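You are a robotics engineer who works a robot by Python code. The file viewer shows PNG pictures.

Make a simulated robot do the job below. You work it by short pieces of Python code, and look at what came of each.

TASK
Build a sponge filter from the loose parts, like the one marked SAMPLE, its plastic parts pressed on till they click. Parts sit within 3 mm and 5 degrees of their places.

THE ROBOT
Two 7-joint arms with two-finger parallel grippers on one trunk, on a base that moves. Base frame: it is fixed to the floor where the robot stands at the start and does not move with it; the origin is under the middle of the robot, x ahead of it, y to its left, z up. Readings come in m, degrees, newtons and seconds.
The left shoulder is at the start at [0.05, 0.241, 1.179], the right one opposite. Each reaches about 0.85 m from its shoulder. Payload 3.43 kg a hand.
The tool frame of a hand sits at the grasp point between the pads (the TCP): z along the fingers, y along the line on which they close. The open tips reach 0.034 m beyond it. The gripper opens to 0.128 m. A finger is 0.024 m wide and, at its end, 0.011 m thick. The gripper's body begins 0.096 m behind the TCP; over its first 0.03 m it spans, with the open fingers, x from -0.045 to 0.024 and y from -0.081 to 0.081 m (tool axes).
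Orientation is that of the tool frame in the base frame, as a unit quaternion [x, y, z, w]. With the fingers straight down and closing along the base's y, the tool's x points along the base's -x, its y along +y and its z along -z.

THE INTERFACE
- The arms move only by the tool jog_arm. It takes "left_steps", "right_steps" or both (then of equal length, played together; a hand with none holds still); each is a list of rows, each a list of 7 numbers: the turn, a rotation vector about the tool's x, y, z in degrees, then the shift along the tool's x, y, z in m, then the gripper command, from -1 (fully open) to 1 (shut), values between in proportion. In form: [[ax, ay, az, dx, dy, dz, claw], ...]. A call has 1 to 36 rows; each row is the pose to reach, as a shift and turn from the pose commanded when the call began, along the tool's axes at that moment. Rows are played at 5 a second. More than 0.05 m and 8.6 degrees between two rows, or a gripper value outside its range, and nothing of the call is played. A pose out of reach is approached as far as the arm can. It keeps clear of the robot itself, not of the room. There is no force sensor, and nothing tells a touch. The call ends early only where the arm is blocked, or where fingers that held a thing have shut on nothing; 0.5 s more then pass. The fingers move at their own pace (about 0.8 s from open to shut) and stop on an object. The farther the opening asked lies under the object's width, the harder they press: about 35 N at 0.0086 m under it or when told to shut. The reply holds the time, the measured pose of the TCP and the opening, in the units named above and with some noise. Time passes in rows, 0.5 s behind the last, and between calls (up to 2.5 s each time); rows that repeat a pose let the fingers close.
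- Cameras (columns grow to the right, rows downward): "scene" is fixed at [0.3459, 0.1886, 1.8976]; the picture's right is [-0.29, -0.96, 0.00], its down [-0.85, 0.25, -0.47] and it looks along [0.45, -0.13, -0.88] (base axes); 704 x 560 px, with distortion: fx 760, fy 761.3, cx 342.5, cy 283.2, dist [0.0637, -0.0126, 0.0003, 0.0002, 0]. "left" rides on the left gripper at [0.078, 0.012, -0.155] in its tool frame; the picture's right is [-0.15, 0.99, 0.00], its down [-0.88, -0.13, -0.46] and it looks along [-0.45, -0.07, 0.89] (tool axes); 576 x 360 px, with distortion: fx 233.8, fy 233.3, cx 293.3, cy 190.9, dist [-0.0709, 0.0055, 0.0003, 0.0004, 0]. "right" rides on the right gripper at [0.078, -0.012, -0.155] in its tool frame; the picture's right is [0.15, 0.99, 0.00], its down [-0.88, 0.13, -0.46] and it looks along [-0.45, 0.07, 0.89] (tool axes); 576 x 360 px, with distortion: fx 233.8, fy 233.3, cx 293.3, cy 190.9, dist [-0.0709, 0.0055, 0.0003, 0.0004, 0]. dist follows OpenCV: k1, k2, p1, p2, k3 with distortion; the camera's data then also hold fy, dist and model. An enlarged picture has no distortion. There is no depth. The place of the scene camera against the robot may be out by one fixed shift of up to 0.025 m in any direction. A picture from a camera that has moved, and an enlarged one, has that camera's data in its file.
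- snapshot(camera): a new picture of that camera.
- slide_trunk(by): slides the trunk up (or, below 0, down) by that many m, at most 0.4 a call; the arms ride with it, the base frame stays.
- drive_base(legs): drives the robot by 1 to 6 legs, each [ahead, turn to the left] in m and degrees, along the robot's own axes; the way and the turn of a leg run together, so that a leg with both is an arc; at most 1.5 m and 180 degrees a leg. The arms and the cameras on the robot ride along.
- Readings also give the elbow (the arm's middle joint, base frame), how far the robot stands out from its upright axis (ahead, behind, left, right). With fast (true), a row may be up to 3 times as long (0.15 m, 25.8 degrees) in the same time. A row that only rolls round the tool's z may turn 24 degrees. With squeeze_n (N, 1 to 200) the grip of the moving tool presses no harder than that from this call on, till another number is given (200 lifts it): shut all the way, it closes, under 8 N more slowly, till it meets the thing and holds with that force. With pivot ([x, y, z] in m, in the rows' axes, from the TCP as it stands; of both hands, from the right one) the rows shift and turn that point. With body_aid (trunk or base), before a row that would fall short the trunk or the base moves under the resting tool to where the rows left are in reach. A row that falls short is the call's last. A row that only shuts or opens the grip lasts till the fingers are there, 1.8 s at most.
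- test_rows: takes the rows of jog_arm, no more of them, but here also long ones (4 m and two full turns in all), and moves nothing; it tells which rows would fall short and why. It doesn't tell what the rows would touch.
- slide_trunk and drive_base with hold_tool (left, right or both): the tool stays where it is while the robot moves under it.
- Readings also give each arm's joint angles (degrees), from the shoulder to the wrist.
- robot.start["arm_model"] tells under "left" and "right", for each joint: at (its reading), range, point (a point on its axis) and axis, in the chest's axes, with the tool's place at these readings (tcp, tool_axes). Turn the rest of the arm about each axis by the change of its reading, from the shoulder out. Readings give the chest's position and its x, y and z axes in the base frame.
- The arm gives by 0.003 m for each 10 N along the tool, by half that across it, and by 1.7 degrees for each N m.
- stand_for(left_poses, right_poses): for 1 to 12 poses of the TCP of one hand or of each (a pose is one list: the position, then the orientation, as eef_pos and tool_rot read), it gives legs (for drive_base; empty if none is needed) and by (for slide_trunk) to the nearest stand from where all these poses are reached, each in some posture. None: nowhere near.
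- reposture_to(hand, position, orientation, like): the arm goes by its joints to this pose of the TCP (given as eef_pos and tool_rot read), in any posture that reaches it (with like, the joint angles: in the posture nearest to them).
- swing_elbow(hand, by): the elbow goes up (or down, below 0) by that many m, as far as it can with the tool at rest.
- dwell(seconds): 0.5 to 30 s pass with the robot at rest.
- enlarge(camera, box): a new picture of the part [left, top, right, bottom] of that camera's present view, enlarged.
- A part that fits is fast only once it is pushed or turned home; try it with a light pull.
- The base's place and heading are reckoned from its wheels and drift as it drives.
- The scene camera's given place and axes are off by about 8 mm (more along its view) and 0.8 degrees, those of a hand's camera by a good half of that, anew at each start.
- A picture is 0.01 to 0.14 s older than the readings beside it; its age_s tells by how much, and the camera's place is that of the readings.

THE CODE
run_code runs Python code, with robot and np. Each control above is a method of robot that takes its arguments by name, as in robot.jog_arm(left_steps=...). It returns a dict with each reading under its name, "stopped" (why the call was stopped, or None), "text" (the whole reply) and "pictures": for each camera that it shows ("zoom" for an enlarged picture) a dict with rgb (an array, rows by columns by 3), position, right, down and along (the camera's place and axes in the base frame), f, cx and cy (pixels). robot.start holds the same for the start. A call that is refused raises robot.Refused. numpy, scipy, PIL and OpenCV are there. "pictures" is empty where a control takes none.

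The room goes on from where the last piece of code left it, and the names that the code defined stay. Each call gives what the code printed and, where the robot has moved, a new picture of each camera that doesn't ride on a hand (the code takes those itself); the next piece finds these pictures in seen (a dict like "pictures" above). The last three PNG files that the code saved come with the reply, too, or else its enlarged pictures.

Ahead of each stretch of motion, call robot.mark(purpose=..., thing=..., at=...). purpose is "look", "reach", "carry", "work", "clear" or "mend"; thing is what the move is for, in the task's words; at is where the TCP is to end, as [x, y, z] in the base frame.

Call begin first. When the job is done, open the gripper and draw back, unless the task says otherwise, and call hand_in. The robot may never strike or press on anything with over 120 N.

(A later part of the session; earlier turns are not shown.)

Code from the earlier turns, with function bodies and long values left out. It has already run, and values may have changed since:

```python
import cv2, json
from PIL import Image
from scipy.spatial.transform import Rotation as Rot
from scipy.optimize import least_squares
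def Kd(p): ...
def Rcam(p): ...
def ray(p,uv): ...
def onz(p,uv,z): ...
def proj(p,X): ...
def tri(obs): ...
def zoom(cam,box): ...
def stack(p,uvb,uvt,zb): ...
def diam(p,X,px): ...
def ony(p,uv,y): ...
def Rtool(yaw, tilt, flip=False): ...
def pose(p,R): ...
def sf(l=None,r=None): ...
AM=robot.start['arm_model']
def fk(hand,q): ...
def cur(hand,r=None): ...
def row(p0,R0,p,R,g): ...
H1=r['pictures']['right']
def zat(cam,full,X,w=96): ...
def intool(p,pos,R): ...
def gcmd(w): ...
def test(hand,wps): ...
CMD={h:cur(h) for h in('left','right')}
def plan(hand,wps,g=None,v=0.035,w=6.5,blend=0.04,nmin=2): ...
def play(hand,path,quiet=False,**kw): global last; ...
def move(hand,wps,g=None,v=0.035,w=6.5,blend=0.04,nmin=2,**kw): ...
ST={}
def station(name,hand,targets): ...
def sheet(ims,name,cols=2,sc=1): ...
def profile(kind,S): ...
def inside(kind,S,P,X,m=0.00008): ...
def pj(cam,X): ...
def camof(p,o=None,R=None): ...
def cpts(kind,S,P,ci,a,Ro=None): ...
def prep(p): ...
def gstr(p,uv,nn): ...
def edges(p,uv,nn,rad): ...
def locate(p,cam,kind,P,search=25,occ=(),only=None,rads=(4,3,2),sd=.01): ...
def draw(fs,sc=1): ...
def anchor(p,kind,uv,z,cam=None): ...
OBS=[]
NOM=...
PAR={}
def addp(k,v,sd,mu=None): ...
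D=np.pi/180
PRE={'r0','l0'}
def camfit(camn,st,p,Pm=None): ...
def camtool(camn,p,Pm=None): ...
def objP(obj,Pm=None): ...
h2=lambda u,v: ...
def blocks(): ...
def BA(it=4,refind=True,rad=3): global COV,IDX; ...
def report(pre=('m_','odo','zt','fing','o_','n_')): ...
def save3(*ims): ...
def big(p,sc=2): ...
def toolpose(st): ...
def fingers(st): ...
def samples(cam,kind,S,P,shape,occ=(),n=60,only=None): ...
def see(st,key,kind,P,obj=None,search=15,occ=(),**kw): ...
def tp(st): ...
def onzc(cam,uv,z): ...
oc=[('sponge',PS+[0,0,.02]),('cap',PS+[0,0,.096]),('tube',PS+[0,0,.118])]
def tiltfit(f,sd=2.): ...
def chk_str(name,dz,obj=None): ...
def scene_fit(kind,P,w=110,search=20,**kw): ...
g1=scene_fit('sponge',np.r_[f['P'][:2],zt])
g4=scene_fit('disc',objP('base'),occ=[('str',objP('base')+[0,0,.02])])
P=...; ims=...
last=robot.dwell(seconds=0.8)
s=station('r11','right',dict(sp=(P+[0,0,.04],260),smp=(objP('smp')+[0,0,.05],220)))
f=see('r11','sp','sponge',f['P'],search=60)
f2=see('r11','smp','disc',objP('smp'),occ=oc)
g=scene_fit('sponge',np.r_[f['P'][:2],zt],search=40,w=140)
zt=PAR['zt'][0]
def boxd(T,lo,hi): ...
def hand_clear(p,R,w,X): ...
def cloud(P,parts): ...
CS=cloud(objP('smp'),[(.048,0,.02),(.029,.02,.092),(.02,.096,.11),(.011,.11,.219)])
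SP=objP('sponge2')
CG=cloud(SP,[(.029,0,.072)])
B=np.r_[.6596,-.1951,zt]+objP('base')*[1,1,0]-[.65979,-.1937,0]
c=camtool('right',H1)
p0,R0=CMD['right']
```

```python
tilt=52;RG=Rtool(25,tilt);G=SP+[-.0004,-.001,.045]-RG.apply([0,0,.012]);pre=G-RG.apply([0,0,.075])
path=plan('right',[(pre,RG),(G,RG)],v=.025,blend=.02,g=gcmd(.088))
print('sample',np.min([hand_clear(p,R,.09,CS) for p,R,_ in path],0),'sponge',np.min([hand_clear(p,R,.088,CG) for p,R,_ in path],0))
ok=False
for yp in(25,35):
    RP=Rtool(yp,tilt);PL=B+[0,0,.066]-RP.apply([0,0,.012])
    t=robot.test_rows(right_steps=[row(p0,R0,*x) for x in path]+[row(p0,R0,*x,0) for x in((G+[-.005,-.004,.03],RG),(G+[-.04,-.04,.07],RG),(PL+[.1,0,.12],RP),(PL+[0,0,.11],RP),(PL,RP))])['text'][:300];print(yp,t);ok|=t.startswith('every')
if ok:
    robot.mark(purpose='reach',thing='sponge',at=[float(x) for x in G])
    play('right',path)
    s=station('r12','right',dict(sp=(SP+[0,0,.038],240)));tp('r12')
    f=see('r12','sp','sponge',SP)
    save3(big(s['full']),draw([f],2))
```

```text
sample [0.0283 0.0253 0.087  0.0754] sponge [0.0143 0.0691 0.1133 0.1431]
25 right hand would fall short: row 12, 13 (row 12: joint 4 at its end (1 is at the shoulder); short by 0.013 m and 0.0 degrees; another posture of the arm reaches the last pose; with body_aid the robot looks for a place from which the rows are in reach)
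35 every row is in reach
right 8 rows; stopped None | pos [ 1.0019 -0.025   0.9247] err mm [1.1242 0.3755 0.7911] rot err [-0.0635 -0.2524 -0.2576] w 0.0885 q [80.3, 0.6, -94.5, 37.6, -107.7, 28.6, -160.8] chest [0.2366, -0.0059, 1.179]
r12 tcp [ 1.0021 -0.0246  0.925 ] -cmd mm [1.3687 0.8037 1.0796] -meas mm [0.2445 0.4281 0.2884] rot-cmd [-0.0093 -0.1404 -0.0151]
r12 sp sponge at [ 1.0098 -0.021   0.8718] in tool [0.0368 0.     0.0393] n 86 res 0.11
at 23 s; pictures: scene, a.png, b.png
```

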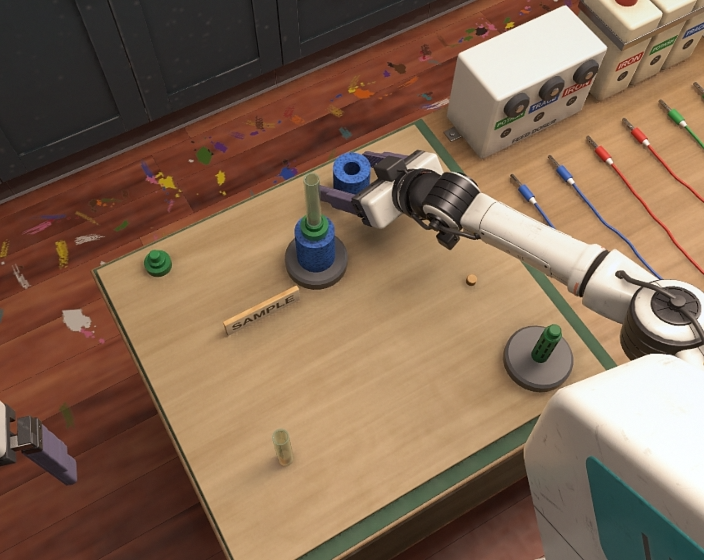

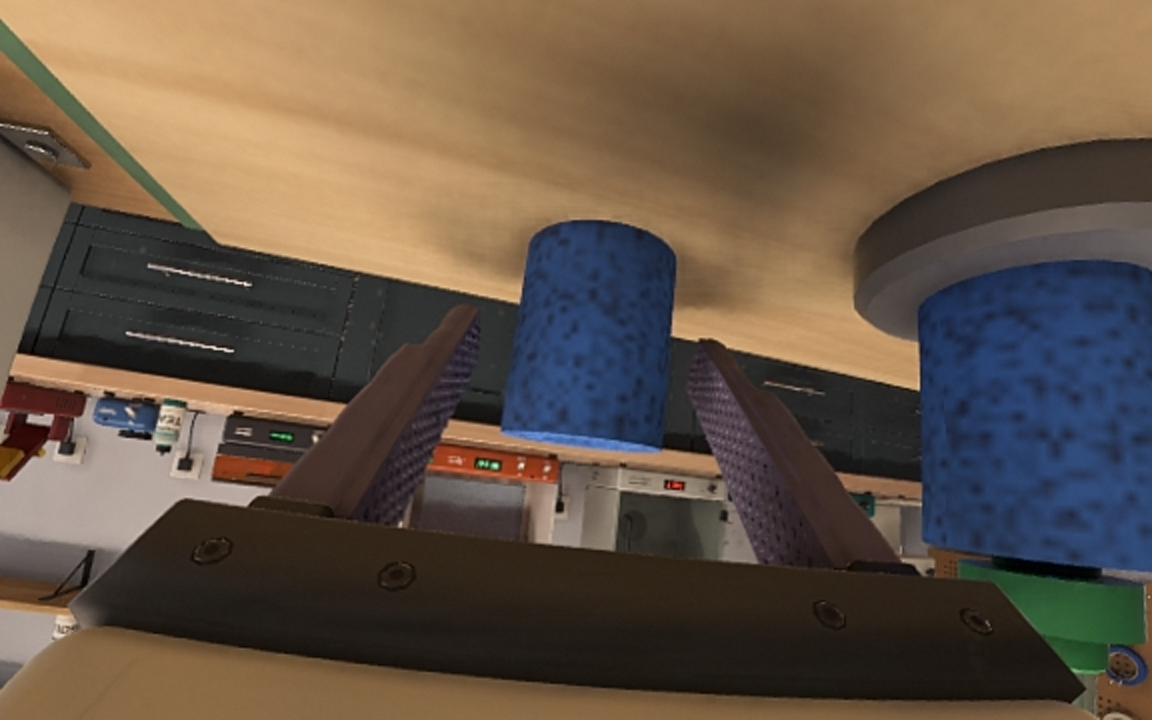

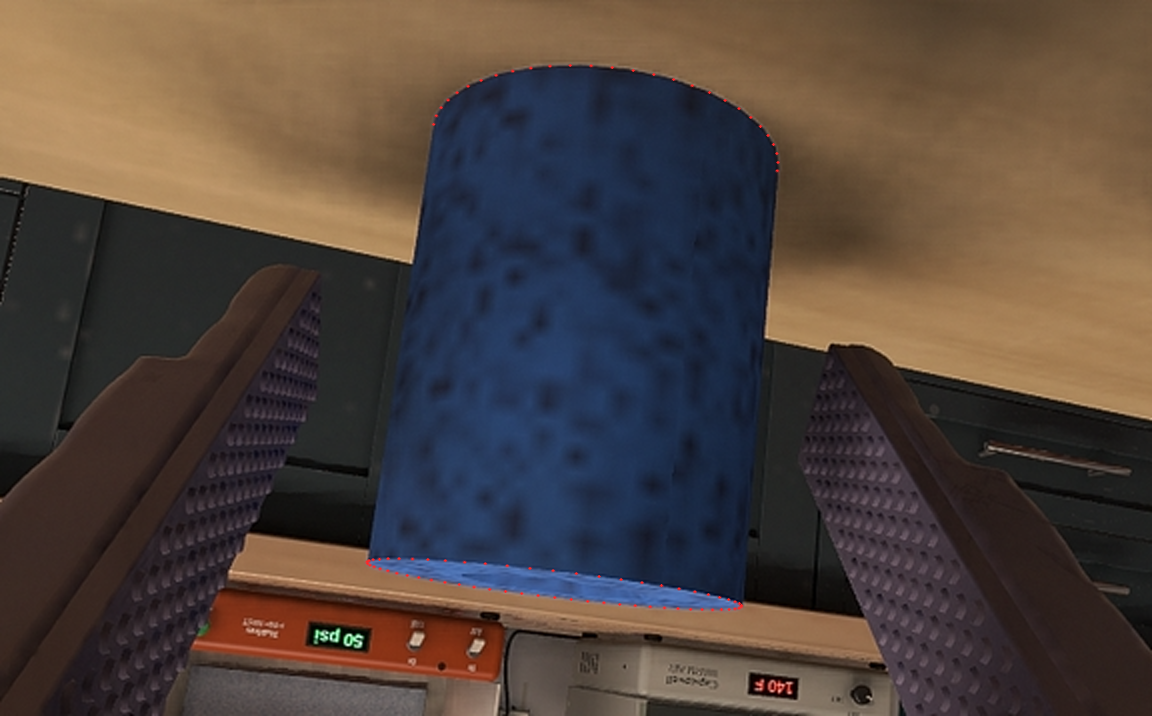

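```python
f.update(obj='sponge2');OBS.append(f)
robot.mark(purpose='reach',thing='sponge',at=[float(x) for x in G])
play('right',[(G,RG,1.)],squeeze_n=15)
s=station('r13','right',dict(sp=(SP+[0,0,.038],240)));f=see('r13','sp','sponge',SP);tiltfit(f)
c,R=toolpose('r13');TG=R.inv().apply(f['P']-c)
RP=Rtool(38,tilt);CB=cloud(B,[(.048,0,.02),(.012,.02,.108)])
tgt=B+[0,0,.108+.006]-RP.apply(TG)-[.001,.0012,.0005]
path=plan('right',[(G+[-.008,-.008,.035],RG),(G+[-.09,-.075,.115],RG),(tgt+[.04,.02,.022],RP),(tgt,RP)],blend=.04)
print('sample',np.min([hand_clear(p,R,.058,CS) for p,R,_ in path],0),'stack',np.min([hand_clear(p,R,.058,CB) for p,R,_ in path],0))
print(np.array([p+R.apply(TG)-B for p,R,_ in path]))
p0,R0=CMD['right'];t=robot.test_rows(right_steps=[row(p0,R0,*x) for x in path]+[row(p0,R0,tgt-[0,0,.1],RP,1)])['text'];print(t)
def chk_sp(name):
    s=station(name,'right',{});c,R=toolpose(name);P=c+R.apply(TG);tp(name)
    s['z']['sp']=zat('right',s['full'],P+[0,0,.036],250); s['z']['b']=zat('right',s['full'],B+[0,0,.02+(P[2]-B[2]-.02)*.4]-R.apply([0,0,.015]),330)
    fa=see(name,'sp','sponge',P);Pa,ta=tiltfit(fa)
    fb=see(name,'b','disc',B,occ=[('sponge',fa['P']),('str',B+[0,0,.02])]);fs=[fb]
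    print('sponge-base mm',(fa['P']-fb['P'])*1e3,(Pa-fb['P'])*1e3)
    if P[2]-B[2]>.09:
        fc=see(name,'b','str',fb['P']+[0,0,.02],occ=[('sponge',fa['P'])],search=3);fs.append(fc);print('sponge-str mm',(Pa-fc['P'])*1e3)
    g=scene_fit('sponge',B+Pa-fb['P'],occ=[fingers(name)],search=9)
    save3(draw([fa],2),draw(fs,2),draw([g]));return fa,fb,Pa
if t.startswith('every') and .05<last['right_width']<.06:
    robot.mark(purpose='carry',thing='sponge, over the strainer',at=[float(x) for x in tgt])
    play('right',path); fa,fb,Pa=chk_sp('r14')
```

```text
right 1 rows; stopped None | pos [ 1.0024 -0.0258  0.9236] err mm [ 1.6242 -0.4245 -0.3089] rot err [ 0.0172 -0.1289  0.0524] w 0.0571 q [80.3, 0.8, -94.6, 38.0, -107.9, 28.6, -160.5] chest [0.2366, -0.0059, 1.179]
r13 sp sponge at [ 1.0102 -0.0216  0.872 ] in tool [ 0.0364 -0.0002  0.0393] n 83 res 0.13
  tiltfit sponge [1010.206   -21.6539  871.9777] tilt deg [-0.1271 -0.0681] res 0.11
sample [0.0458 0.03   0.0944 0.079 ] stack [0.032  0.1124 0.067  0.128 ]
[[ 0.3459  0.1703  0.0127]
 [ 0.3337  0.1597  0.0355]
 [ 0.316   0.1449  0.0588]
 [ 0.295   0.1278  0.0793]
 [ 0.2733  0.111   0.0986]
 [ 0.2478  0.0962  0.1118]
 [ 0.2182  0.0836  0.1184]
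 [ 0.1863  0.0721  0.1214]
 [ 0.1545  0.0606  0.1245]
 [ 0.1226  0.049   0.1275]
 [ 0.0907  0.0375  0.1306]
 [ 0.0593  0.0258  0.132 ]
 [ 0.0294  0.0134  0.1272]
 [ 0.0077  0.0031  0.1183]
 [-0.001  -0.0012  0.1135]]
every row is in reach
right 15 rows; stopped None | pos [ 0.6528 -0.2026  1.0378] err mm [ 1.0048 -1.0259 -0.1187] rot err [ 0.1871 -0.0352  0.2621] w 0.0571 q [96.7, 80.5, -95.9, 140.6, -111.1, 41.1, -151.0] chest [0.2377, -0.0069, 1.1787]
r14 tcp [ 0.6536 -0.2007  1.0393] -cmd mm [1.8348 0.9124 1.406 ] -meas mm [0.83   1.9382 1.5247] rot-cmd [ 0.1797 -0.0144 -0.0216]
r14 sp sponge at [ 0.6605 -0.1955  0.9864] in tool [ 0.0365 -0.0003  0.0393] n 83 res 0.13
  tiltfit sponge [ 660.5308 -195.4135  986.3975] tilt deg [0.0855 0.0946] res 0.13
r14 b disc at [ 0.6603 -0.1949  0.872 ] in tool [0.1267 0.0001 0.1098] n 77 res 0.18
sponge-base mm [  0.199   -0.5985 114.4571] [  0.1909  -0.5455 114.4464]
r14 b str at [ 0.6604 -0.1948  0.8922] in tool [0.1106 0.0001 0.0974] n 127 res 0.17
sponge-str mm [ 0.1227 -0.5852 94.1838]
scene sponge [ 0.6596 -0.1958  0.9874] on its height [ 0.6601 -0.1964  0.986 ] res 0.23 shift mm [ 0.2474 -0.6513  0.    ]
at 29 s; pictures: scene, a.png, b.png, c.png
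```

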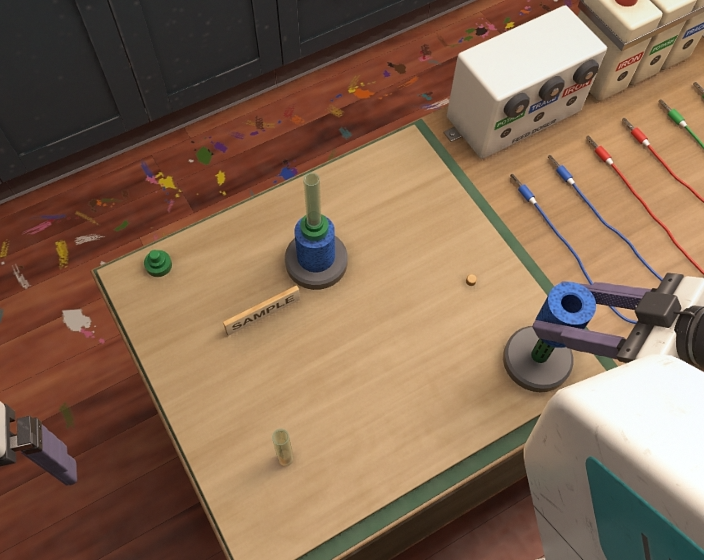

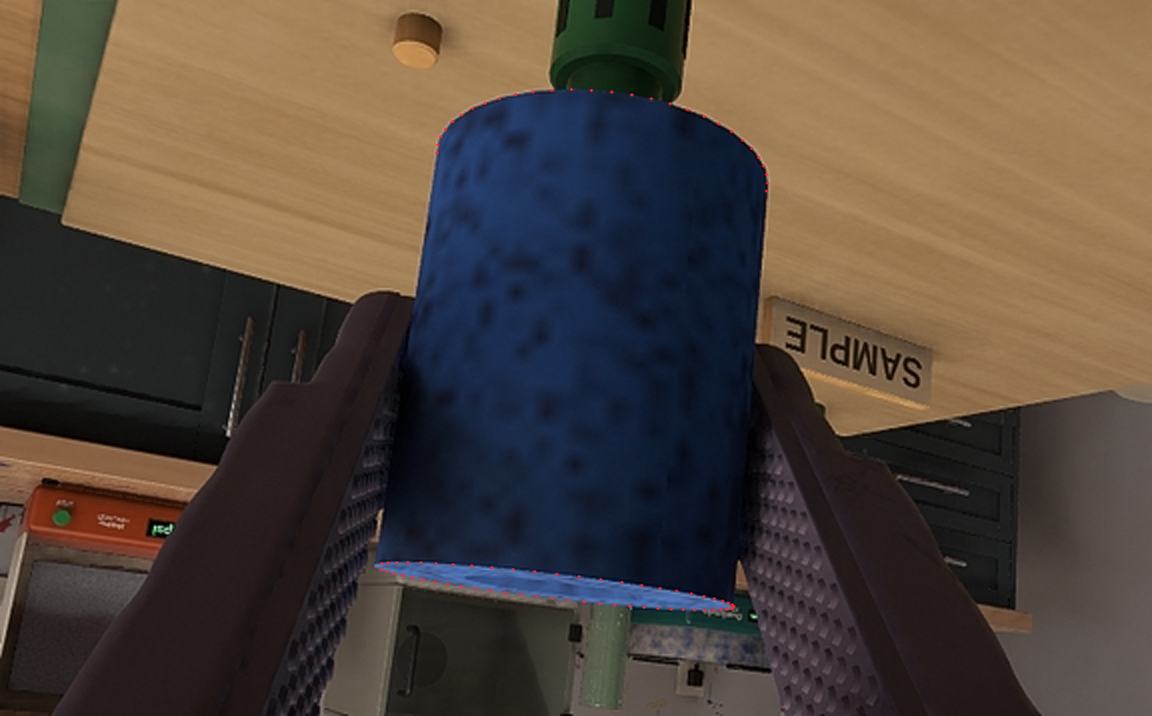

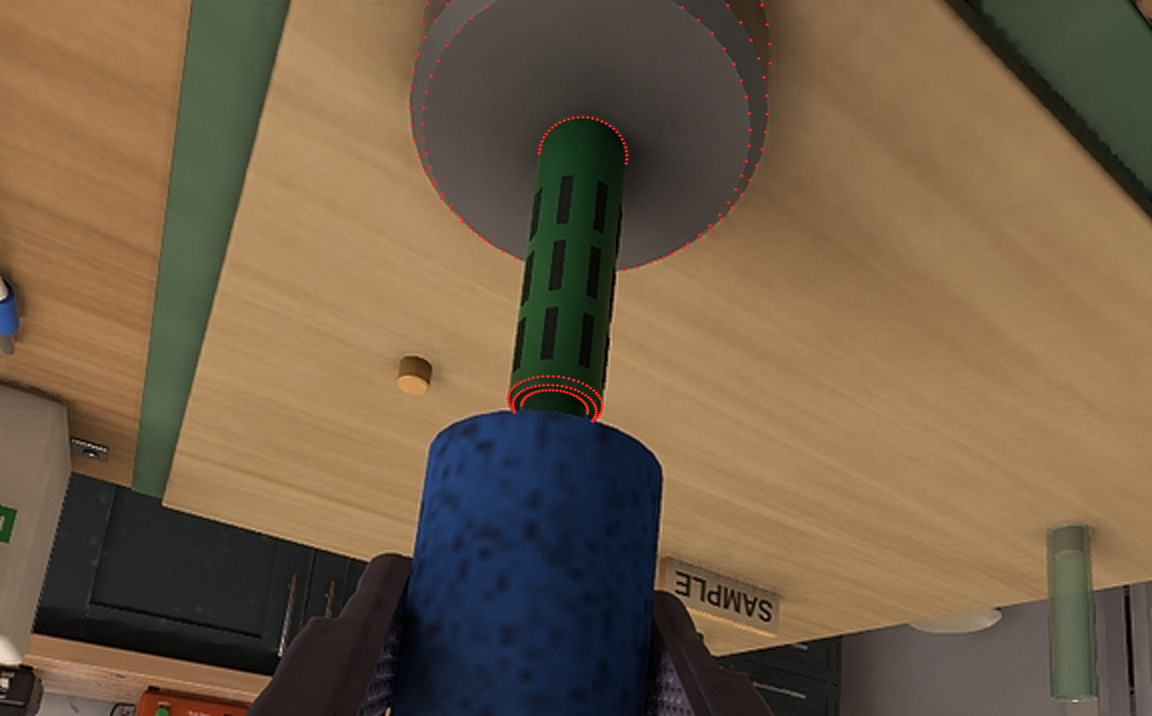

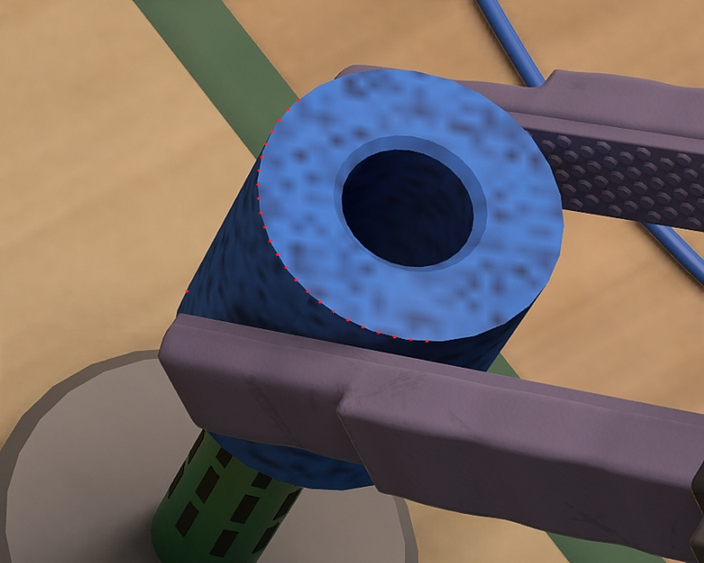

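```python
fb.update(obj='base2');OBS.append(fb);g4.update(camn='scene',st='s0',obj='base2');OBS.append(g4)
p=CMD['right'][0]+[-.0002,.0006,0];end=p-[0,0,.0965]
robot.mark(purpose='carry',thing='sponge, slid down the strainer onto the base',at=[float(x) for x in end])
play('right',[(p-[0,0,d/1e3],RP,1.) for d in(5,12,19,27,39,53,67,79,88,93.5,96.5)])
fa,fb,Pa=chk_sp('r15')
```

```text
right 11 rows; stopped None | pos [ 0.6515 -0.1997  0.9447] err mm [-0.0952  1.2741  3.2813] rot err [ 0.057  -0.2979 -0.1078] w 0.0571 q [83.2, 77.6, -105.3, 137.5, -140.9, 30.5, -137.4] chest [0.2352, -0.0059, 1.1797]
r15 tcp [ 0.6522 -0.1987  0.9449] -cmd mm [0.6448 2.312  3.5007] -meas mm [0.7401 1.0379 0.2194] rot-cmd [ 0.0773 -0.2391  0.1414]
r15 sp sponge at [ 0.6593 -0.1935  0.892 ] in tool [ 0.0365 -0.0002  0.0394] n 76 res 0.18
  tiltfit sponge [ 659.3957 -193.5024  892.0009] tilt deg [-0.0811 -0.1415] res 0.12
r15 b disc at [ 0.6597 -0.194   0.8719] in tool [ 0.0524 -0.0008  0.0516] n 95 res 0.24
sponge-base mm [-0.321   0.5619 20.0953] [-0.2585  0.5124 20.1116]
scene sponge [ 0.6583 -0.1942  0.8925] on its height [ 0.6586 -0.1945  0.8916] res 0.24 shift mm [-0.8186  0.2281 -0.    ]
at 31 s; pictures: scene, a.png, b.png, c.png
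```

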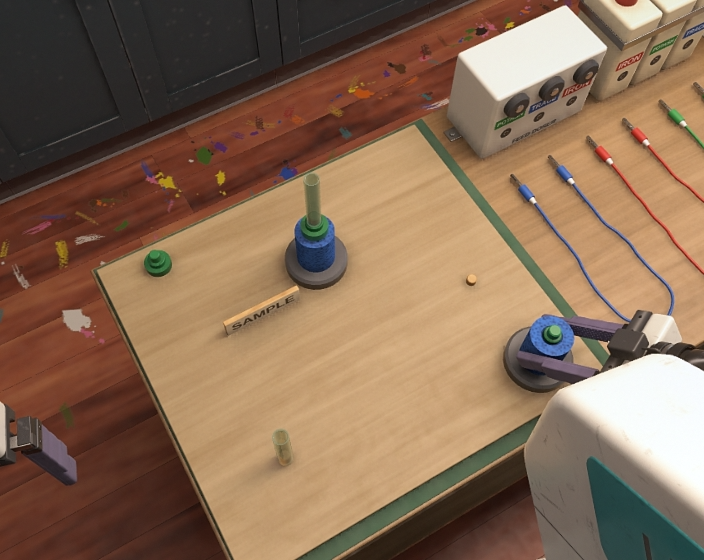

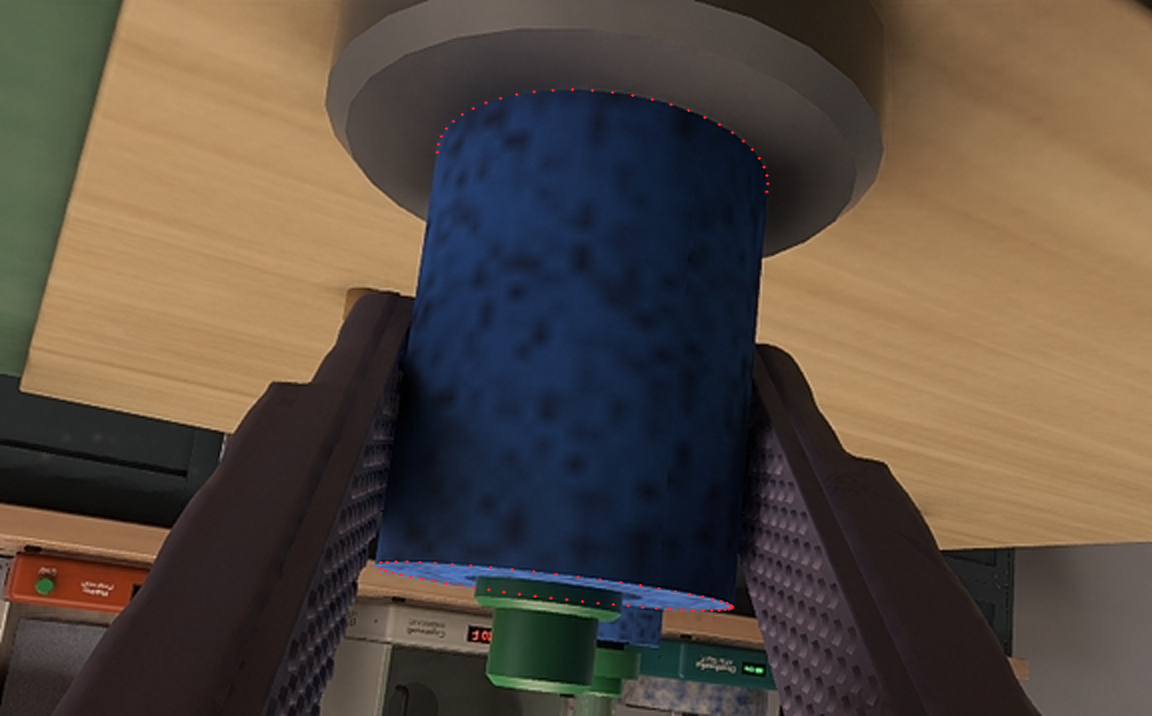

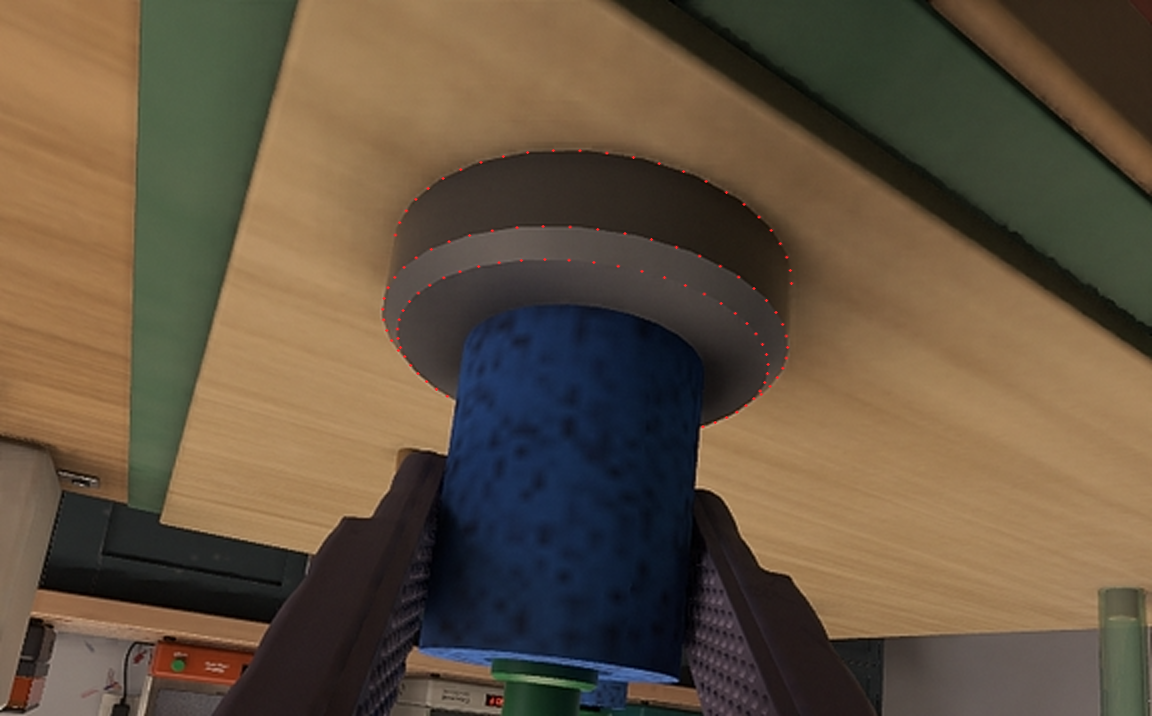

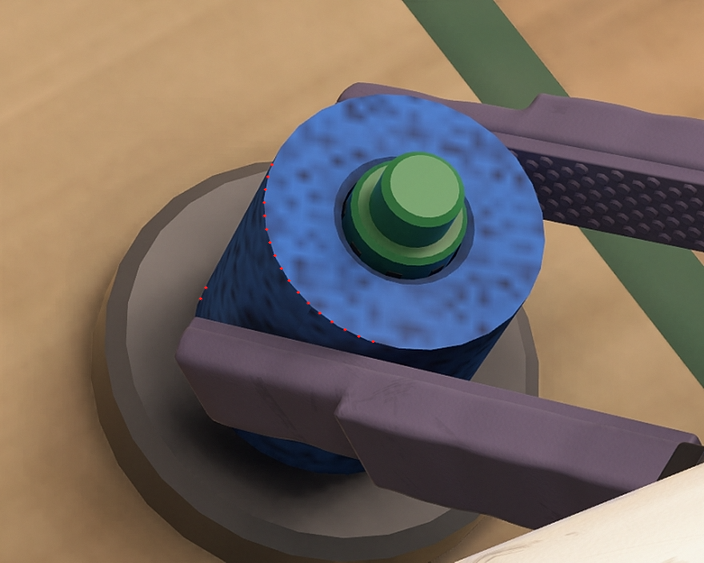

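```python
fb.update(obj='base2');OBS.append(fb);BA(2);report(('m_right','zt','fing','o_'));zt=PAR['zt'][0];B=objP('base2');CP=objP('cap');TB=objP('tube')
print(last['text'])
C0=np.r_[last['robot x, y, heading'][:2],0]
def unturn(p,R,a):
    Q=Rot.from_euler('z',-a,degrees=True);return C0+Q.apply(np.array(p)-C0),Q*R
for a in(-20,-24):
  for yaw in(10,-10):
    wps=[(CP+[-.04,0,.17],Rtool(yaw,0)),(CP+[0,0,.09],Rtool(yaw,0)),(CP+[0,0,.036],Rtool(yaw,0)),(CP+[-.02,0,.1],Rtool(yaw,0)),([.76,.12,1.06],Rtool(-25,0)),(B+[0,0,.17],Rtool(-50,0)),(B+[0,0,.12],Rtool(-50,0)),
     (B+[0,0,.2],Rtool(-50,0)),(TB+[0,0,.19],Rtool(-50,0)),(TB+[0,0,.08],Rtool(-50,0)),(TB+[0,0,.15],Rtool(-50,0)),(B+[0,0,.24],Rtool(-50,0)),(B+[0,0,.19],Rtool(-50,0)),(B+[0,0,.28],Rtool(-50,0))]
    print(a,yaw,end=' ');test('left',[unturn(p,R,a) for p,R in wps])
```

```text
m_right [-1.67 -2.04  9.6  -0.33 -0.36 -0.08] +- [0.24 0.47 0.67 0.05 0.06 0.06]
zt [872.03] +- [0.7]
fing [11.65  0.98 34.53] +- [0.12 0.28 1.05]
o_base [ 659.66 -193.75] +- [0.48 0.39]
o_str [ 805.95 -150.2 ] +- [0.48 0.35]
o_sponge [988.64 -96.24] +- [0.55 0.45]
o_cap [965.19 300.25] +- [0.8  0.61]
o_tube [622.42 186.45] +- [0.66 0.53]
o_sp@smp [20.07] +- [0.14]
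o_cap@smp [96.39] +- [0.15]
o_tube@smp [118.69] +- [0.21]
o_smp [904.12  66.58] +- [0.58 0.44]
o_sponge2 [1009.57  -20.55] +- [0.59 0.49]
o_base2 [ 659.52 -195.17] +- [0.49 0.4 ]
{'Rb': 47.82, 'hb': 19.99, 'cb': 3.99, 'cbh': 4.03, 'rp': 8.95, 'hp': 11.96, 'c': 1.4, 'Rs': 12.0, 'hs': 75.99, 'rp2': 8.46, 'hp2': 12.0, 'Rg': 28.91, 'hg': 71.97, 'ri': 12.5, 'c2': 2.0, 'Rc': 19.94, 'hc1': 12.98, 'Rc2': 13.0, 'hc2': 22.07, 'rp3': 8.0, 'hc3': 35.98, 'Rt': 10.48, 'ht': 99.98, 'rti': 8.5}
[('s0', 'base', 0.22), ('s0', 'str', 0.34), ('s0', 'sponge', 0.2), ('s0', 'cap', 0.32), ('s0', 'tube', 0.25), ('r0', 'base', 0.21), ('r0', 'tube', 0.15), ('l0', 'base', 0.25), ('r1', 'base', 0.2), ('r1', 'str', 0.26), ('r1', 'cap', 0.2), ('r2', 'base', 0.25), ('r2', 'str', 0.28), ('r2', 'cap', 0.21), ('r2', 'sponge', 0.19), ('r3', 'str', 0.33), ('r3', 'base', 0.35), ('s0', 'smp', 0.22), ('r2', 'smp', 0.23), ('r3', 'smp', 0.14), ('r2', 'sp@smp', 0.15), ('r2', 'cap@smp', 0.26), ('r2', 'tube@smp', 0.15), ('s0', 'sp@smp', 0.19), ('s0', 'cap@smp', 0.29), ('s0', 'tube@smp', 0.12), ('r5', 'base', 0.31), ('r6', 'base', 0.23), ('r7', 'base', 0.24), ('r10', 'smp', 0.17), ('r10', 'sp@smp', 0.16), ('r11', 'sponge2', 0.12), ('s0', 'sponge2', 0.17), ('r11', 'smp', 0.18), ('r12', 'sponge2', 0.12), ('r14', 'base2', 0.19), ('s0', 'base2', 0.31), ('r15', 'base2', 0.23)]
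time_s: 31.4
left_eef_pos: [0.6027, 0.4648, 1.1629]
left_tool_rot: [0.029, 1.0, 0.0, 0.001]
left_width: 0.128
left_joint angles: [7.9, 113.4, 11.4, 95.5, 116.0, -105.9, 10.1]
left_elbow: [0.3197, 0.5143, 1.3093]
right_eef_pos: [0.6515, -0.1997, 0.9447]
right_tool_rot: [-0.292, 0.849, 0.142, 0.417]
right_width: 0.0571
right_joint angles: [83.2, 77.6, -105.3, 137.5, -140.9, 30.5, -137.4]
right_elbow: [0.3376, -0.554, 1.1649]
right joints allow a turn about the tool's z of: [360.0, -60.0]
trunk travel left (down, up): [-0.351, 0.05]
robot x, y, heading: [0.2371, -0.0039, -3.5]
stands out: [0.478, 0.28, 0.588, 0.602]
chest position: [0.2352, -0.0059, 1.1797]
chest axes: [[0.9982, -0.06, 0.0004], [0.06, 0.9982, -0.0001], [-0.0004, 0.0001, 1.0]]
-20 10 left hand would fall short: row 3, 6, 7, 8, 9, 12, 13, 14 (row 3: joint 1, 5 at its end (1 is at the shoulder); short by 0.054 m and 0.0 degrees; another posture of the arm reaches the last pose; with body_aid the robot looks for a place from which the rows are in reach)
-20 -10 left hand would fall short: row 3, 6, 7, 8, 9, 12, 13, 14 (row 3: joint 1, 5 at its end (1 is at the shoulder); short by 0.054 m and 0.0 degrees; another posture of the arm reaches the last pose; with body_aid the robot looks for a place from which the rows are in reach)
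-24 10 left hand would fall short: row 3, 6, 7, 8, 9, 12, 13, 14 (row 3: joint 1, 5 at its end (1 is at the shoulder); short by 0.01 m and 0.0 degrees; another posture of the arm reaches the last pose; with body_aid the robot looks for a place from which the rows are in reach)
-24 -10 left hand would fall short: row 3, 6, 7, 8, 9, 12, 13, 14 (row 3: joint 1, 5 at its end (1 is at the shoulder); short by 0.01 m and 0.0 degrees; another posture of the arm reaches the last pose; with body_aid the robot looks for a place from which the rows are in reach)
at 31 s; pictures: scene
```

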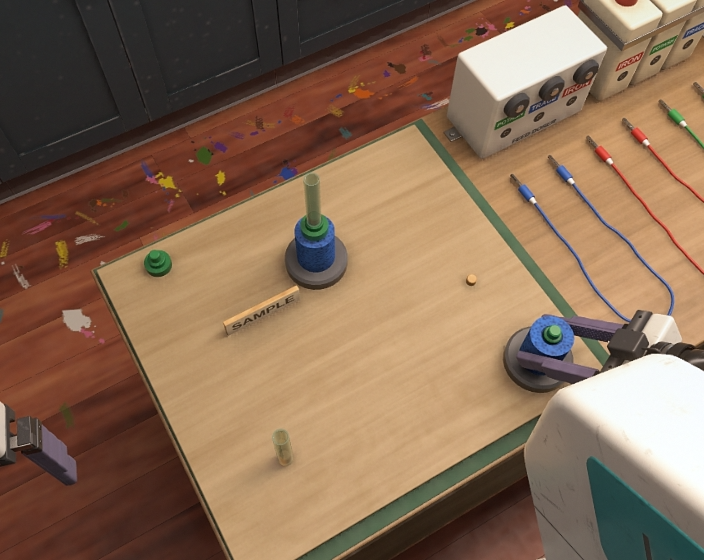

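```python
CH=np.array(last['chest position']);CA=np.array(last['chest axes'])
def ik(hand,p,R,q0,ez=None,wq=2e-5):
    pc=CA@(np.array(p)-CH);Rc=CA@R.as_matrix();rg=np.array(AM[hand]['range'])
    def r(q):
        a,M,pts=fk(hand,q);return np.r_[a-pc,.2*Rot.from_matrix(M@Rc.T).as_rotvec(),wq*(q-q0),0 if ez is None else .05*(pts[3][2]-ez)]
    s=least_squares(r,np.clip(q0,rg[:,0]+1,rg[:,1]-1),bounds=rg.T);return s.x,np.linalg.norm(s.fun[:6])
a=-23;q=np.array([95,45,90,45,90,-90,10.])
wps=[(CP+[-.01,0,.11],Rtool(0,0)),(CP+[0,0,.036],Rtool(0,0)),([.76,.12,1.06],Rtool(-25,0)),(B+[0,0,.16],Rtool(-55,0)),(B+[0,0,.12],Rtool(-55,0)),(TB+[0,0,.17],Rtool(-55,0)),(TB+[0,0,.08],Rtool(-55,0)),(B+[0,0,.23],Rtool(-55,0)),(B+[0,0,.28],Rtool(-55,0))]
Q=[]
for p,R in wps:
    q,e=ik('left',*unturn(p,R,a),q,ez=0.0 if not Q else None);Q.append(q);print(np.round(q,1),round(e,4))
qa=np.array(last['left_joint angles'])
for s_ in np.linspace(0,1,6):
    x,M,pts=fk('left',qa+(Q[0]-qa)*s_);print(CH+CA.T@x,CA.T@M[:,2],CH+CA.T@pts[3])
p=CMD['right'][0]
pathR=plan('right',[(p+[-.012,-.01,.055],RP),([.622,-.25,1.035],Rtool(56,52))]);p0,R0=CMD['right']
CB=cloud(B,[(.048,0,.02),(.03,.02,.092),(.012,.09,.108)])
print([np.round(hand_clear(p,R,.1,CB)[0],3) for p,R,_ in pathR]);print(robot.test_rows(right_steps=[row(p0,R0,*x) for x in pathR])['text'])
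```

```text
[150.5  28.  147.   92.5 164.  -29.   -3.6] 0.1077
[123.3  12.  147.   87.7 164.  -16.9  16.4] 0.1242
[170.   20.  147.  127.1 164.  -21.1 -22.1] 0.1465
[ 170.   147.   140.   144.   164.    59.4 -150.5] 0.2768
[ 170.   147.   138.3  144.   164.    63.4 -150.9] 0.2598
[170.   13.3 147.  135.5 164.  -32.8 -49.6] 0.0829
[170.   19.  147.  144.  164.  -16.7 -49.7] 0.0289
[108.1 -23.  147.    4.1  45.6 115.  172. ] 0.0901
[116.2 -23.  147.    9.2  48.4 115.  172. ] 0.085
[0.6012 0.4653 1.163 ] [ 0.0017 -0.0002 -1.    ] [0.3185 0.5142 1.3079]
[0.563  0.3783 1.4406] [ 0.7736 -0.5492 -0.3159] [0.303  0.539  1.2263]
[0.2215 0.4262 1.5511] [ 0.2209 -0.7232  0.6544] [0.3578 0.5369 1.1702]
[-0.0052  0.5741  1.257 ] [-0.8204 -0.3788  0.4283] [0.4434 0.5071 1.1864]
[0.2412 0.6661 0.9176] [-0.8002  0.0972 -0.5918] [0.4938 0.4523 1.2807]
[0.7011 0.5756 0.9976] [ 0.2223  0.2601 -0.9397] [0.4556 0.3778 1.4052]
[np.float64(0.02), np.float64(0.019), np.float64(0.022), np.float64(0.036), np.float64(0.05), np.float64(0.055)]
right hand would fall short: row 4, 5, 6 (row 4: joint 7 at its end (1 is at the shoulder); short by 0.018 m and 5.0 degrees; another posture of the arm reaches the last pose; with body_aid the robot looks for a place from which the rows are in reach)
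at 31 s; pictures: scene
```

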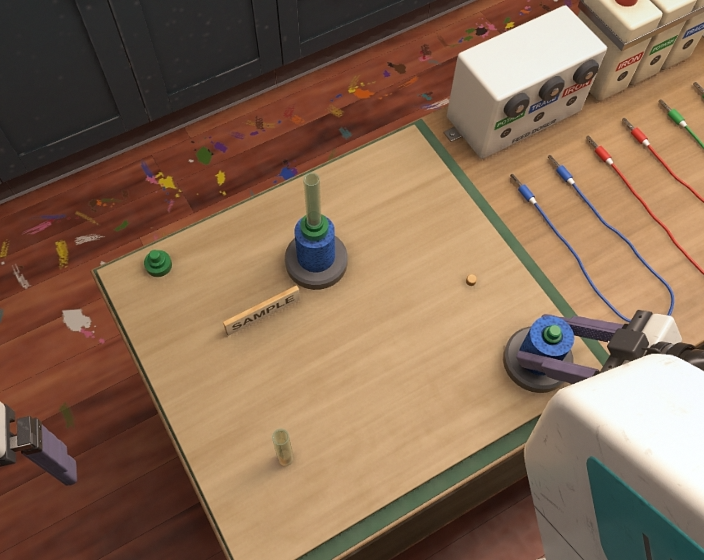

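```python
q=np.array([90,50,-90,45,90,-90,10.]);Q=[]
for p,R in wps:
    q,e=ik('left',*unturn(p,R,a),q,ez=0.0 if not Q else None);Q.append(q);print(np.round(q,1),round(e,4))
for s_ in np.linspace(0,1,6):
    x,M,pts=fk('left',qa+(Q[0]-qa)*s_);print(CH+CA.T@x,CA.T@M[:,2],CH+CA.T@pts[3])
p=CMD['right'][0]
for e,R in(([.635,-.235,1.03],Rtool(42,48)),([.635,-.225,1.03],Rtool(40,45)),([.63,-.22,1.03],Rtool(38,42))):
    pathR=plan('right',[(p+[-.008,-.007,.05],RP),(e,R)]);p0,R0=CMD['right']
    print([float(np.round(hand_clear(x,R_,.1,CB)[0],3)) for x,R_,_ in pathR],robot.test_rows(right_steps=[row(p0,R0,*x) for x in pathR])['text'])
```

```text
[ 89.6  58.8 -78.9  44.   82.  -97.4  11.1] 0.0
[ 81.3  55.6 -79.   37.7  84.  -88.4   8.2] 0.0
[  94.    66.6  -73.2  106.5   97.7 -109.1   42.9] 0.0
[  94.    13.   -79.2   84.3   92.8 -102.    43.4] 0.0
[ 90.3  13.7 -81.6  86.   89.7 -98.4  43.7] 0.0
[  98.5   90.8  -73.7  138.1  108.9 -106.4   21.5] 0.0
[ 87.8  94.7 -85.7 142.1  91.8 -91.2  18.9] 0.0
[ 105.8   11.8  -82.8   78.8  103.5 -103.    41. ] 0.0
[ 110.5    9.6  -80.5   72.7  106.2 -107.8   38.8] 0.0
[0.6012 0.4653 1.163 ] [ 0.0017 -0.0002 -1.    ] [0.3185 0.5142 1.3079]
[0.6103 0.5354 1.1137] [ 0.0825 -0.1446 -0.986 ] [0.3093 0.535  1.2468]
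[0.6335 0.5672 1.0439] [ 0.1031 -0.2438 -0.9643] [0.3318 0.5406 1.1915]
[0.6745 0.5663 0.9833] [ 0.07   -0.2723 -0.9597] [0.3791 0.5313 1.1572]
[0.7262 0.5548 0.9567] [ 0.0188 -0.197  -0.9802] [0.4378 0.5088 1.1534]
[0.7793 0.5567 0.982 ] [ 0.  0. -1.] [0.4919 0.4758 1.1824]
[0.02, 0.018, 0.018, 0.03, 0.037] every row is in reach
[0.02, 0.019, 0.019, 0.031, 0.037] every row is in reach
[0.02, 0.02, 0.022, 0.034, 0.04] every row is in reach
at 31 s; pictures: scene
```

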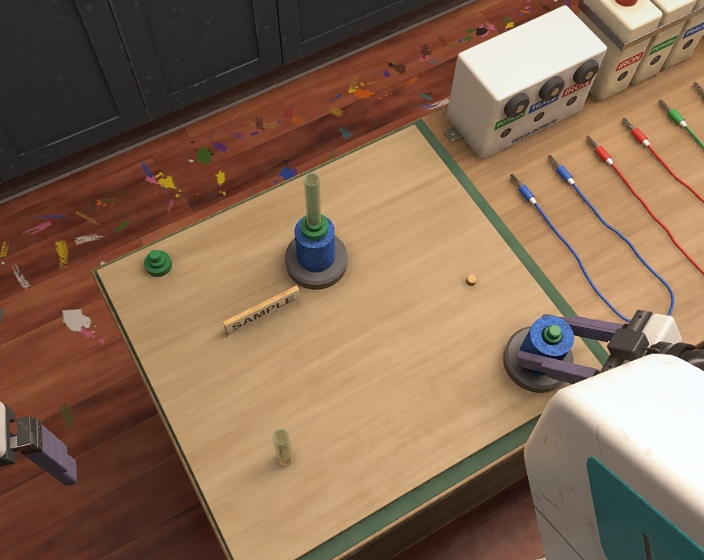

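```python
e=np.array([.635,-.235,1.03])
robot.mark(purpose='clear',thing='sponge',at=[float(x) for x in e])
play('right',[(p,RP,gcmd(.1))])
if last['right_width']>.09:
    move('right',[(p+[-.008,-.007,.05],RP),(e,Rtool(42,48))])
    if not last['stopped']:
        s=station('r16','right',dict(b=(B+[0,0,.06],260)));tp('r16')
        fb=see('r16','b','disc',B,'base3',occ=[('sponge',B+[0,0,.02])])
        robot.mark(purpose='reach',thing='cap (green stepped top)',at=[.745,.305,1.163])
        last=robot.drive_base(legs=[[0,-21]]);print(last['text'])
        CMD={h:cur(h) for h in('left','right')}
        a_=station('l1','left',{});b_=station('r17','right',{})
        save3(big(a_['full']),big(b_['full']),draw([fb],2))
```

```text
right 1 rows; stopped None | pos [ 0.6519 -0.1995  0.9426] err mm [0.3048 1.4741 1.1813] rot err [ 0.0897 -0.0688  0.2146] w 0.1 q [82.9, 77.4, -105.4, 137.2, -141.3, 30.3, -137.3] chest [0.2355, -0.006, 1.1796]
right 5 rows; stopped None | pos [ 0.6345 -0.2361  1.0311] err mm [-0.5 -1.1  1.1] rot err [ 0.1132 -0.1432  0.2228] w 0.1 q [98.4, 87.5, -96.5, 138.2, -94.0, 43.1, -172.5] chest [0.2355, -0.006, 1.1796]
r16 tcp [ 0.6359 -0.2358  1.0309] -cmd mm [ 0.904  -0.8449  0.893 ] -meas mm [ 1.404   0.2551 -0.207 ] rot-cmd [-0.0565 -0.0335  0.1628]
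r16 b disc at [ 0.6597 -0.1962  0.8722] in tool [0.0883 0.0136 0.1391] n 104 res 0.15
time_s: 35.5
left_eef_pos: [0.7466, 0.3039, 1.1633]
left_tool_rot: [0.209, 0.978, 0.0, 0.0]
left_width: 0.128
left_joint angles: [7.8, 113.5, 11.5, 95.5, 116.1, -105.9, 10.1]
left_elbow: [0.4953, 0.4493, 1.3055]
right_eef_pos: [0.5278, -0.3608, 1.0287]
right_tool_rot: [-0.166, 0.898, 0.074, 0.4]
right_width: 0.1
right_joint angles: [98.2, 87.3, -96.6, 138.6, -95.2, 43.1, -171.0]
right_elbow: [0.0843, -0.5436, 1.1832]
trunk travel left (down, up): [-0.351, 0.05]
robot x, y, heading: [0.2355, -0.008, -24.3]
stands out: [0.478, 0.28, 0.588, 0.612]
chest position: [0.2357, -0.0058, 1.1796]
chest axes: [[0.9119, -0.4104, 0.0], [0.4104, 0.9119, -0.0003], [0.0002, 0.0002, 1.0]]
at 35 s; pictures: scene, a.png, b.png, c.png
```

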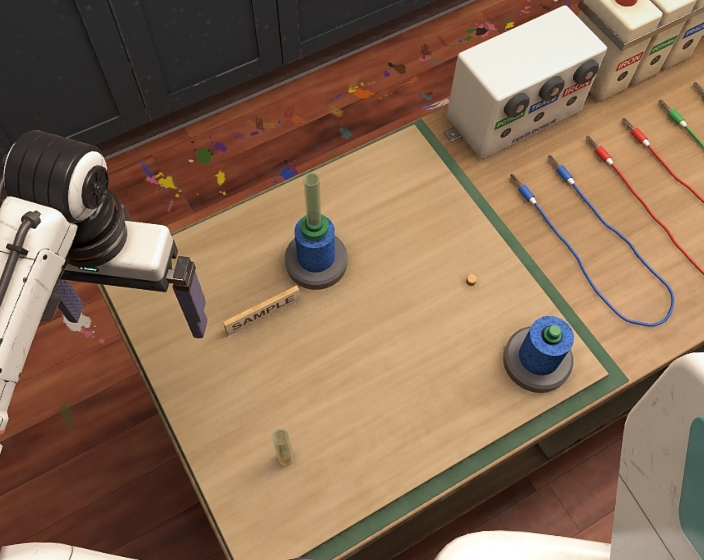

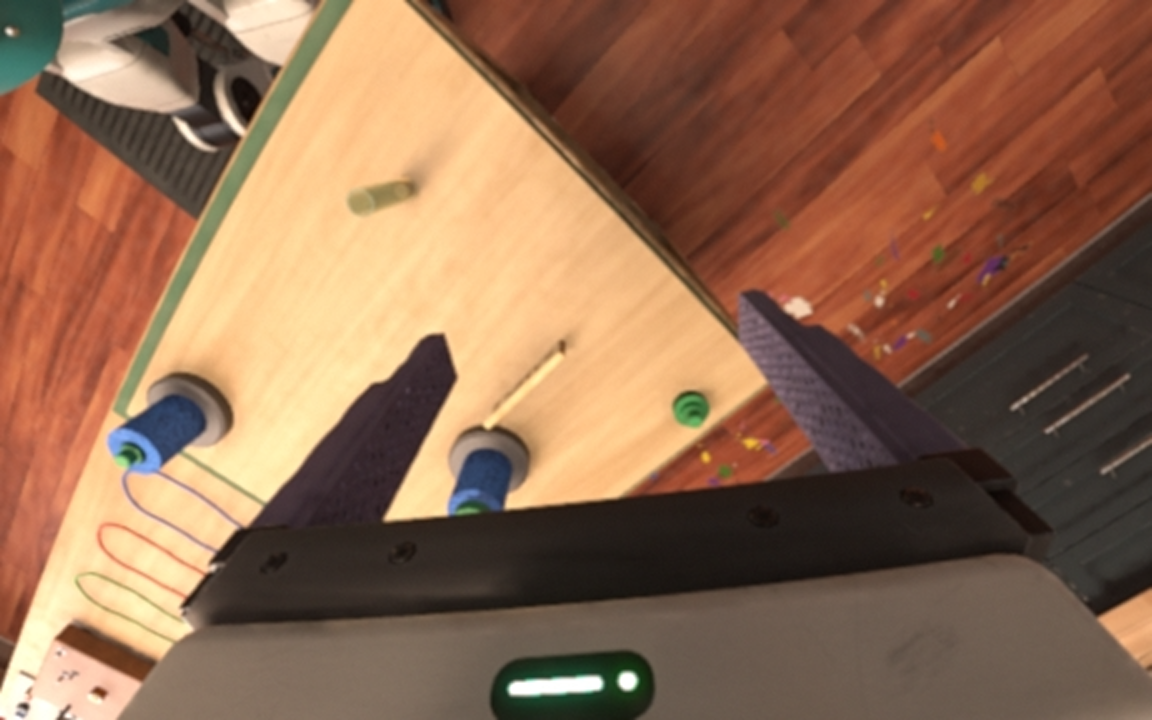

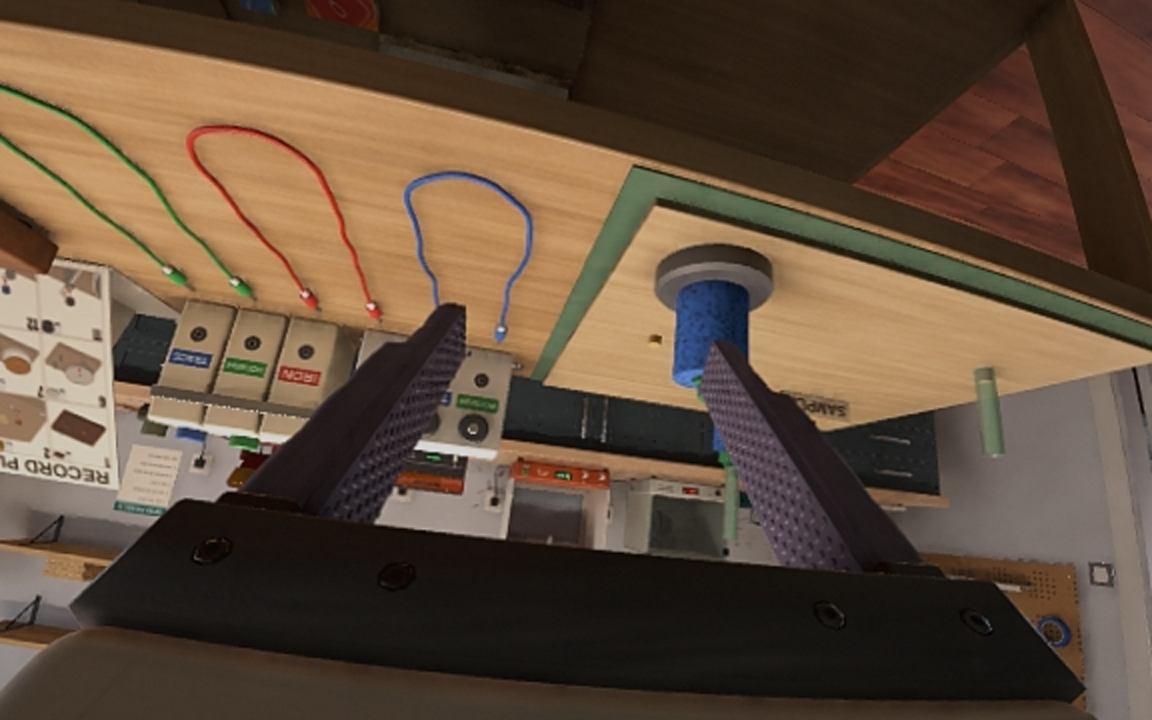

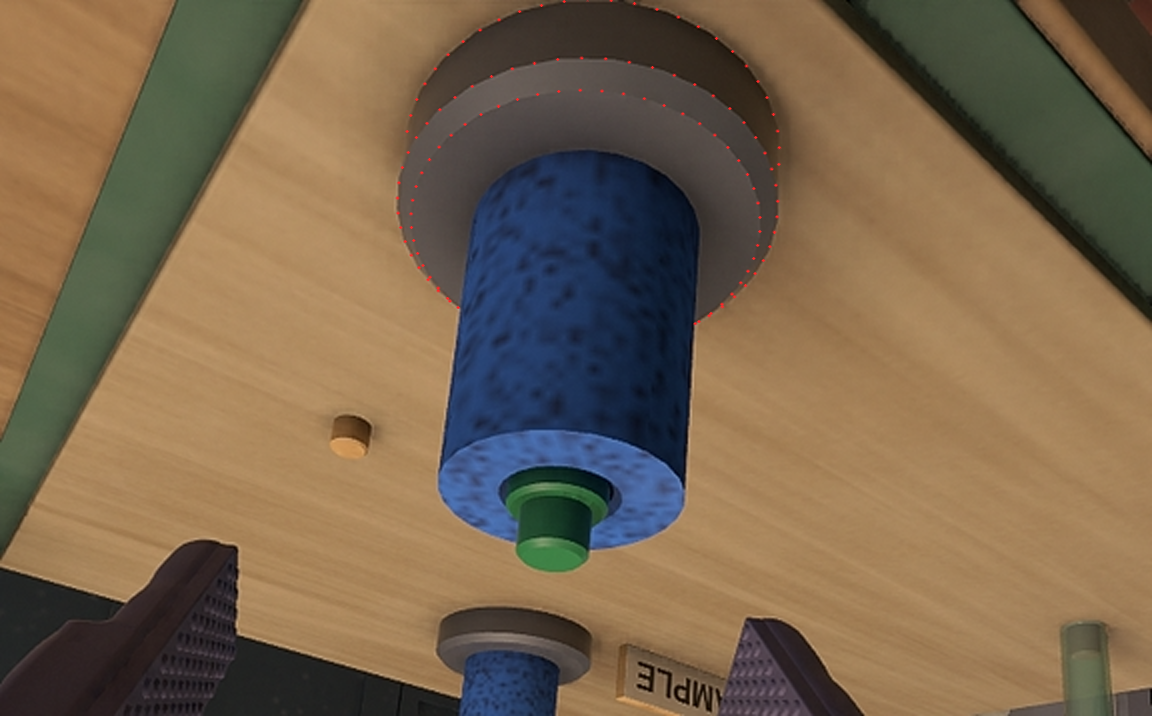

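```python
addp('odo2',np.zeros(3),np.r_[.003,.003,.6*D]);C1=np.array([.236,-.006,0])
MID={'r%d'%i for i in range(1,17)}|{'r10b','r10c'}
def o2(Pm=None):
    n=(Pm or PAR)['odo2'];dR=cv2.Rodrigues(np.array([0,0,n[2]]))[0];return dR,C1-dR@C1+[n[0],n[1],0]
def camfit(camn,st,p,Pm=None):
    Pm=Pm or PAR; o=np.array(p['position'],float)
    if '_R' not in p: p['_R']=Rcam(p)
    R=p['_R']
    if camn!='scene':
        if 'n_'+st in Pm:
            n=Pm['n_'+st]; dR=cv2.Rodrigues(n[3:])[0]; c=o-R.T@NOM[camn][1]@NOM[camn][0]
            o=c+dR@(o-c)+n[:3]; R=R@dR.T
        if st in PRE:
            n=Pm['odo']; dR=cv2.Rodrigues(np.array([0,0,n[2]]))[0]; o=dR@o+[n[0],n[1],0]; R=R@dR.T
        elif st not in MID:
            dR,t=o2(Pm);o=dR@o+t;R=R@dR.T
    m=Pm['m_'+camn]; return camof(p,o+R.T@m[:3],cv2.Rodrigues(m[3:])[0]@R)
_tp0=toolpose
def toolpose(st):
    c,R=_tp0(st)
    if st in MID: return c,R
    dR,t=o2();return dR@c+t,Rot.from_matrix(dR)*R
def w2r(X): dR,t=o2();return dR.T@(np.array(X)-t)
def tp(st):
    c,R=_tp0(st);s=ST[st];print(st,'tcp',c,'-cmd mm',(c-s['cmd'][0])*1e3,'-meas mm',(c-s['meas'][0])*1e3,'rot-cmd',np.degrees((R*s['cmd'][1].inv()).as_rotvec()))
_bl=blocks
def blocks(): return [(ks|{'odo2'} if 'odo' in ks and len(ks)>1 else ks,fn) for ks,fn in _bl()]
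B=np.r_[fb['P'][:2],zt];ocB=[('sponge',B+[0,0,.02])]
g=scene_fit('disc',B,occ=ocB,search=6);g.update(camn='scene',st='s0',obj='base3');OBS.append(g)
s=station('l1','left',dict(cap=(CP+[0,0,.018],96),tube=(TB+[0,0,.05],96),smp=(objP('smp')+[0,0,.03],96),b=(B+[0,0,.05],110)))
s['z']['f1']=zoom('left',[170,150,266,210]);s['z']['f2']=zoom('left',[335,130,431,190])
fs=[see('l1','cap','cap',CP,'cap',search=30),see('l1','tube','tube',TB,'tube',search=30),see('l1','smp','disc',objP('smp'),'smp',occ=oc,search=30),see('l1','b','disc',B,'base3',occ=ocB,search=30)]
s_=station('r17','right',dict(b=(B+[0,0,.05],130),tube=(TB+[0,0,.05],96)))
fs+=[see('r17','b','disc',B,'base3',occ=ocB,search=25),see('r17','tube','tube',TB,'tube',search=25)]
sheet([draw([f]) for f in fs],'a.png',3);sheet([s['z']['f1'],s['z']['f2']],'b.png',2)
```

```text
scene disc [ 0.6586 -0.1946  0.8725] on its height [ 0.6587 -0.1948  0.872 ] res 0.3 shift mm [-0.9709  1.3772  0.    ]
l1 cap cap at [0.965  0.3    0.8721] in tool [-0.2028  0.0857  0.2912] n 318 res 0.26
l1 tube tube at [0.6217 0.188  0.8737] in tool [ 0.0643 -0.1574  0.2896] n 89 res 0.23
l1 smp disc at [0.9024 0.0666 0.8724] in tool [-0.2416 -0.1528  0.2906] n 76 res 0.13
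l1 b disc at [ 0.6559 -0.1945  0.8716] in tool [-0.124  -0.4921  0.2911] n 114 res 0.18
r17 b disc at [ 0.658  -0.1956  0.8713] in tool [-0.0031  0.1078  0.2394] n 102 res 0.15
r17 tube tube at [0.622  0.1856 0.8716] in tool [-0.072   0.4766  0.3152] n 85 res 0.32
at 35 s; pictures: a.png, b.png
```

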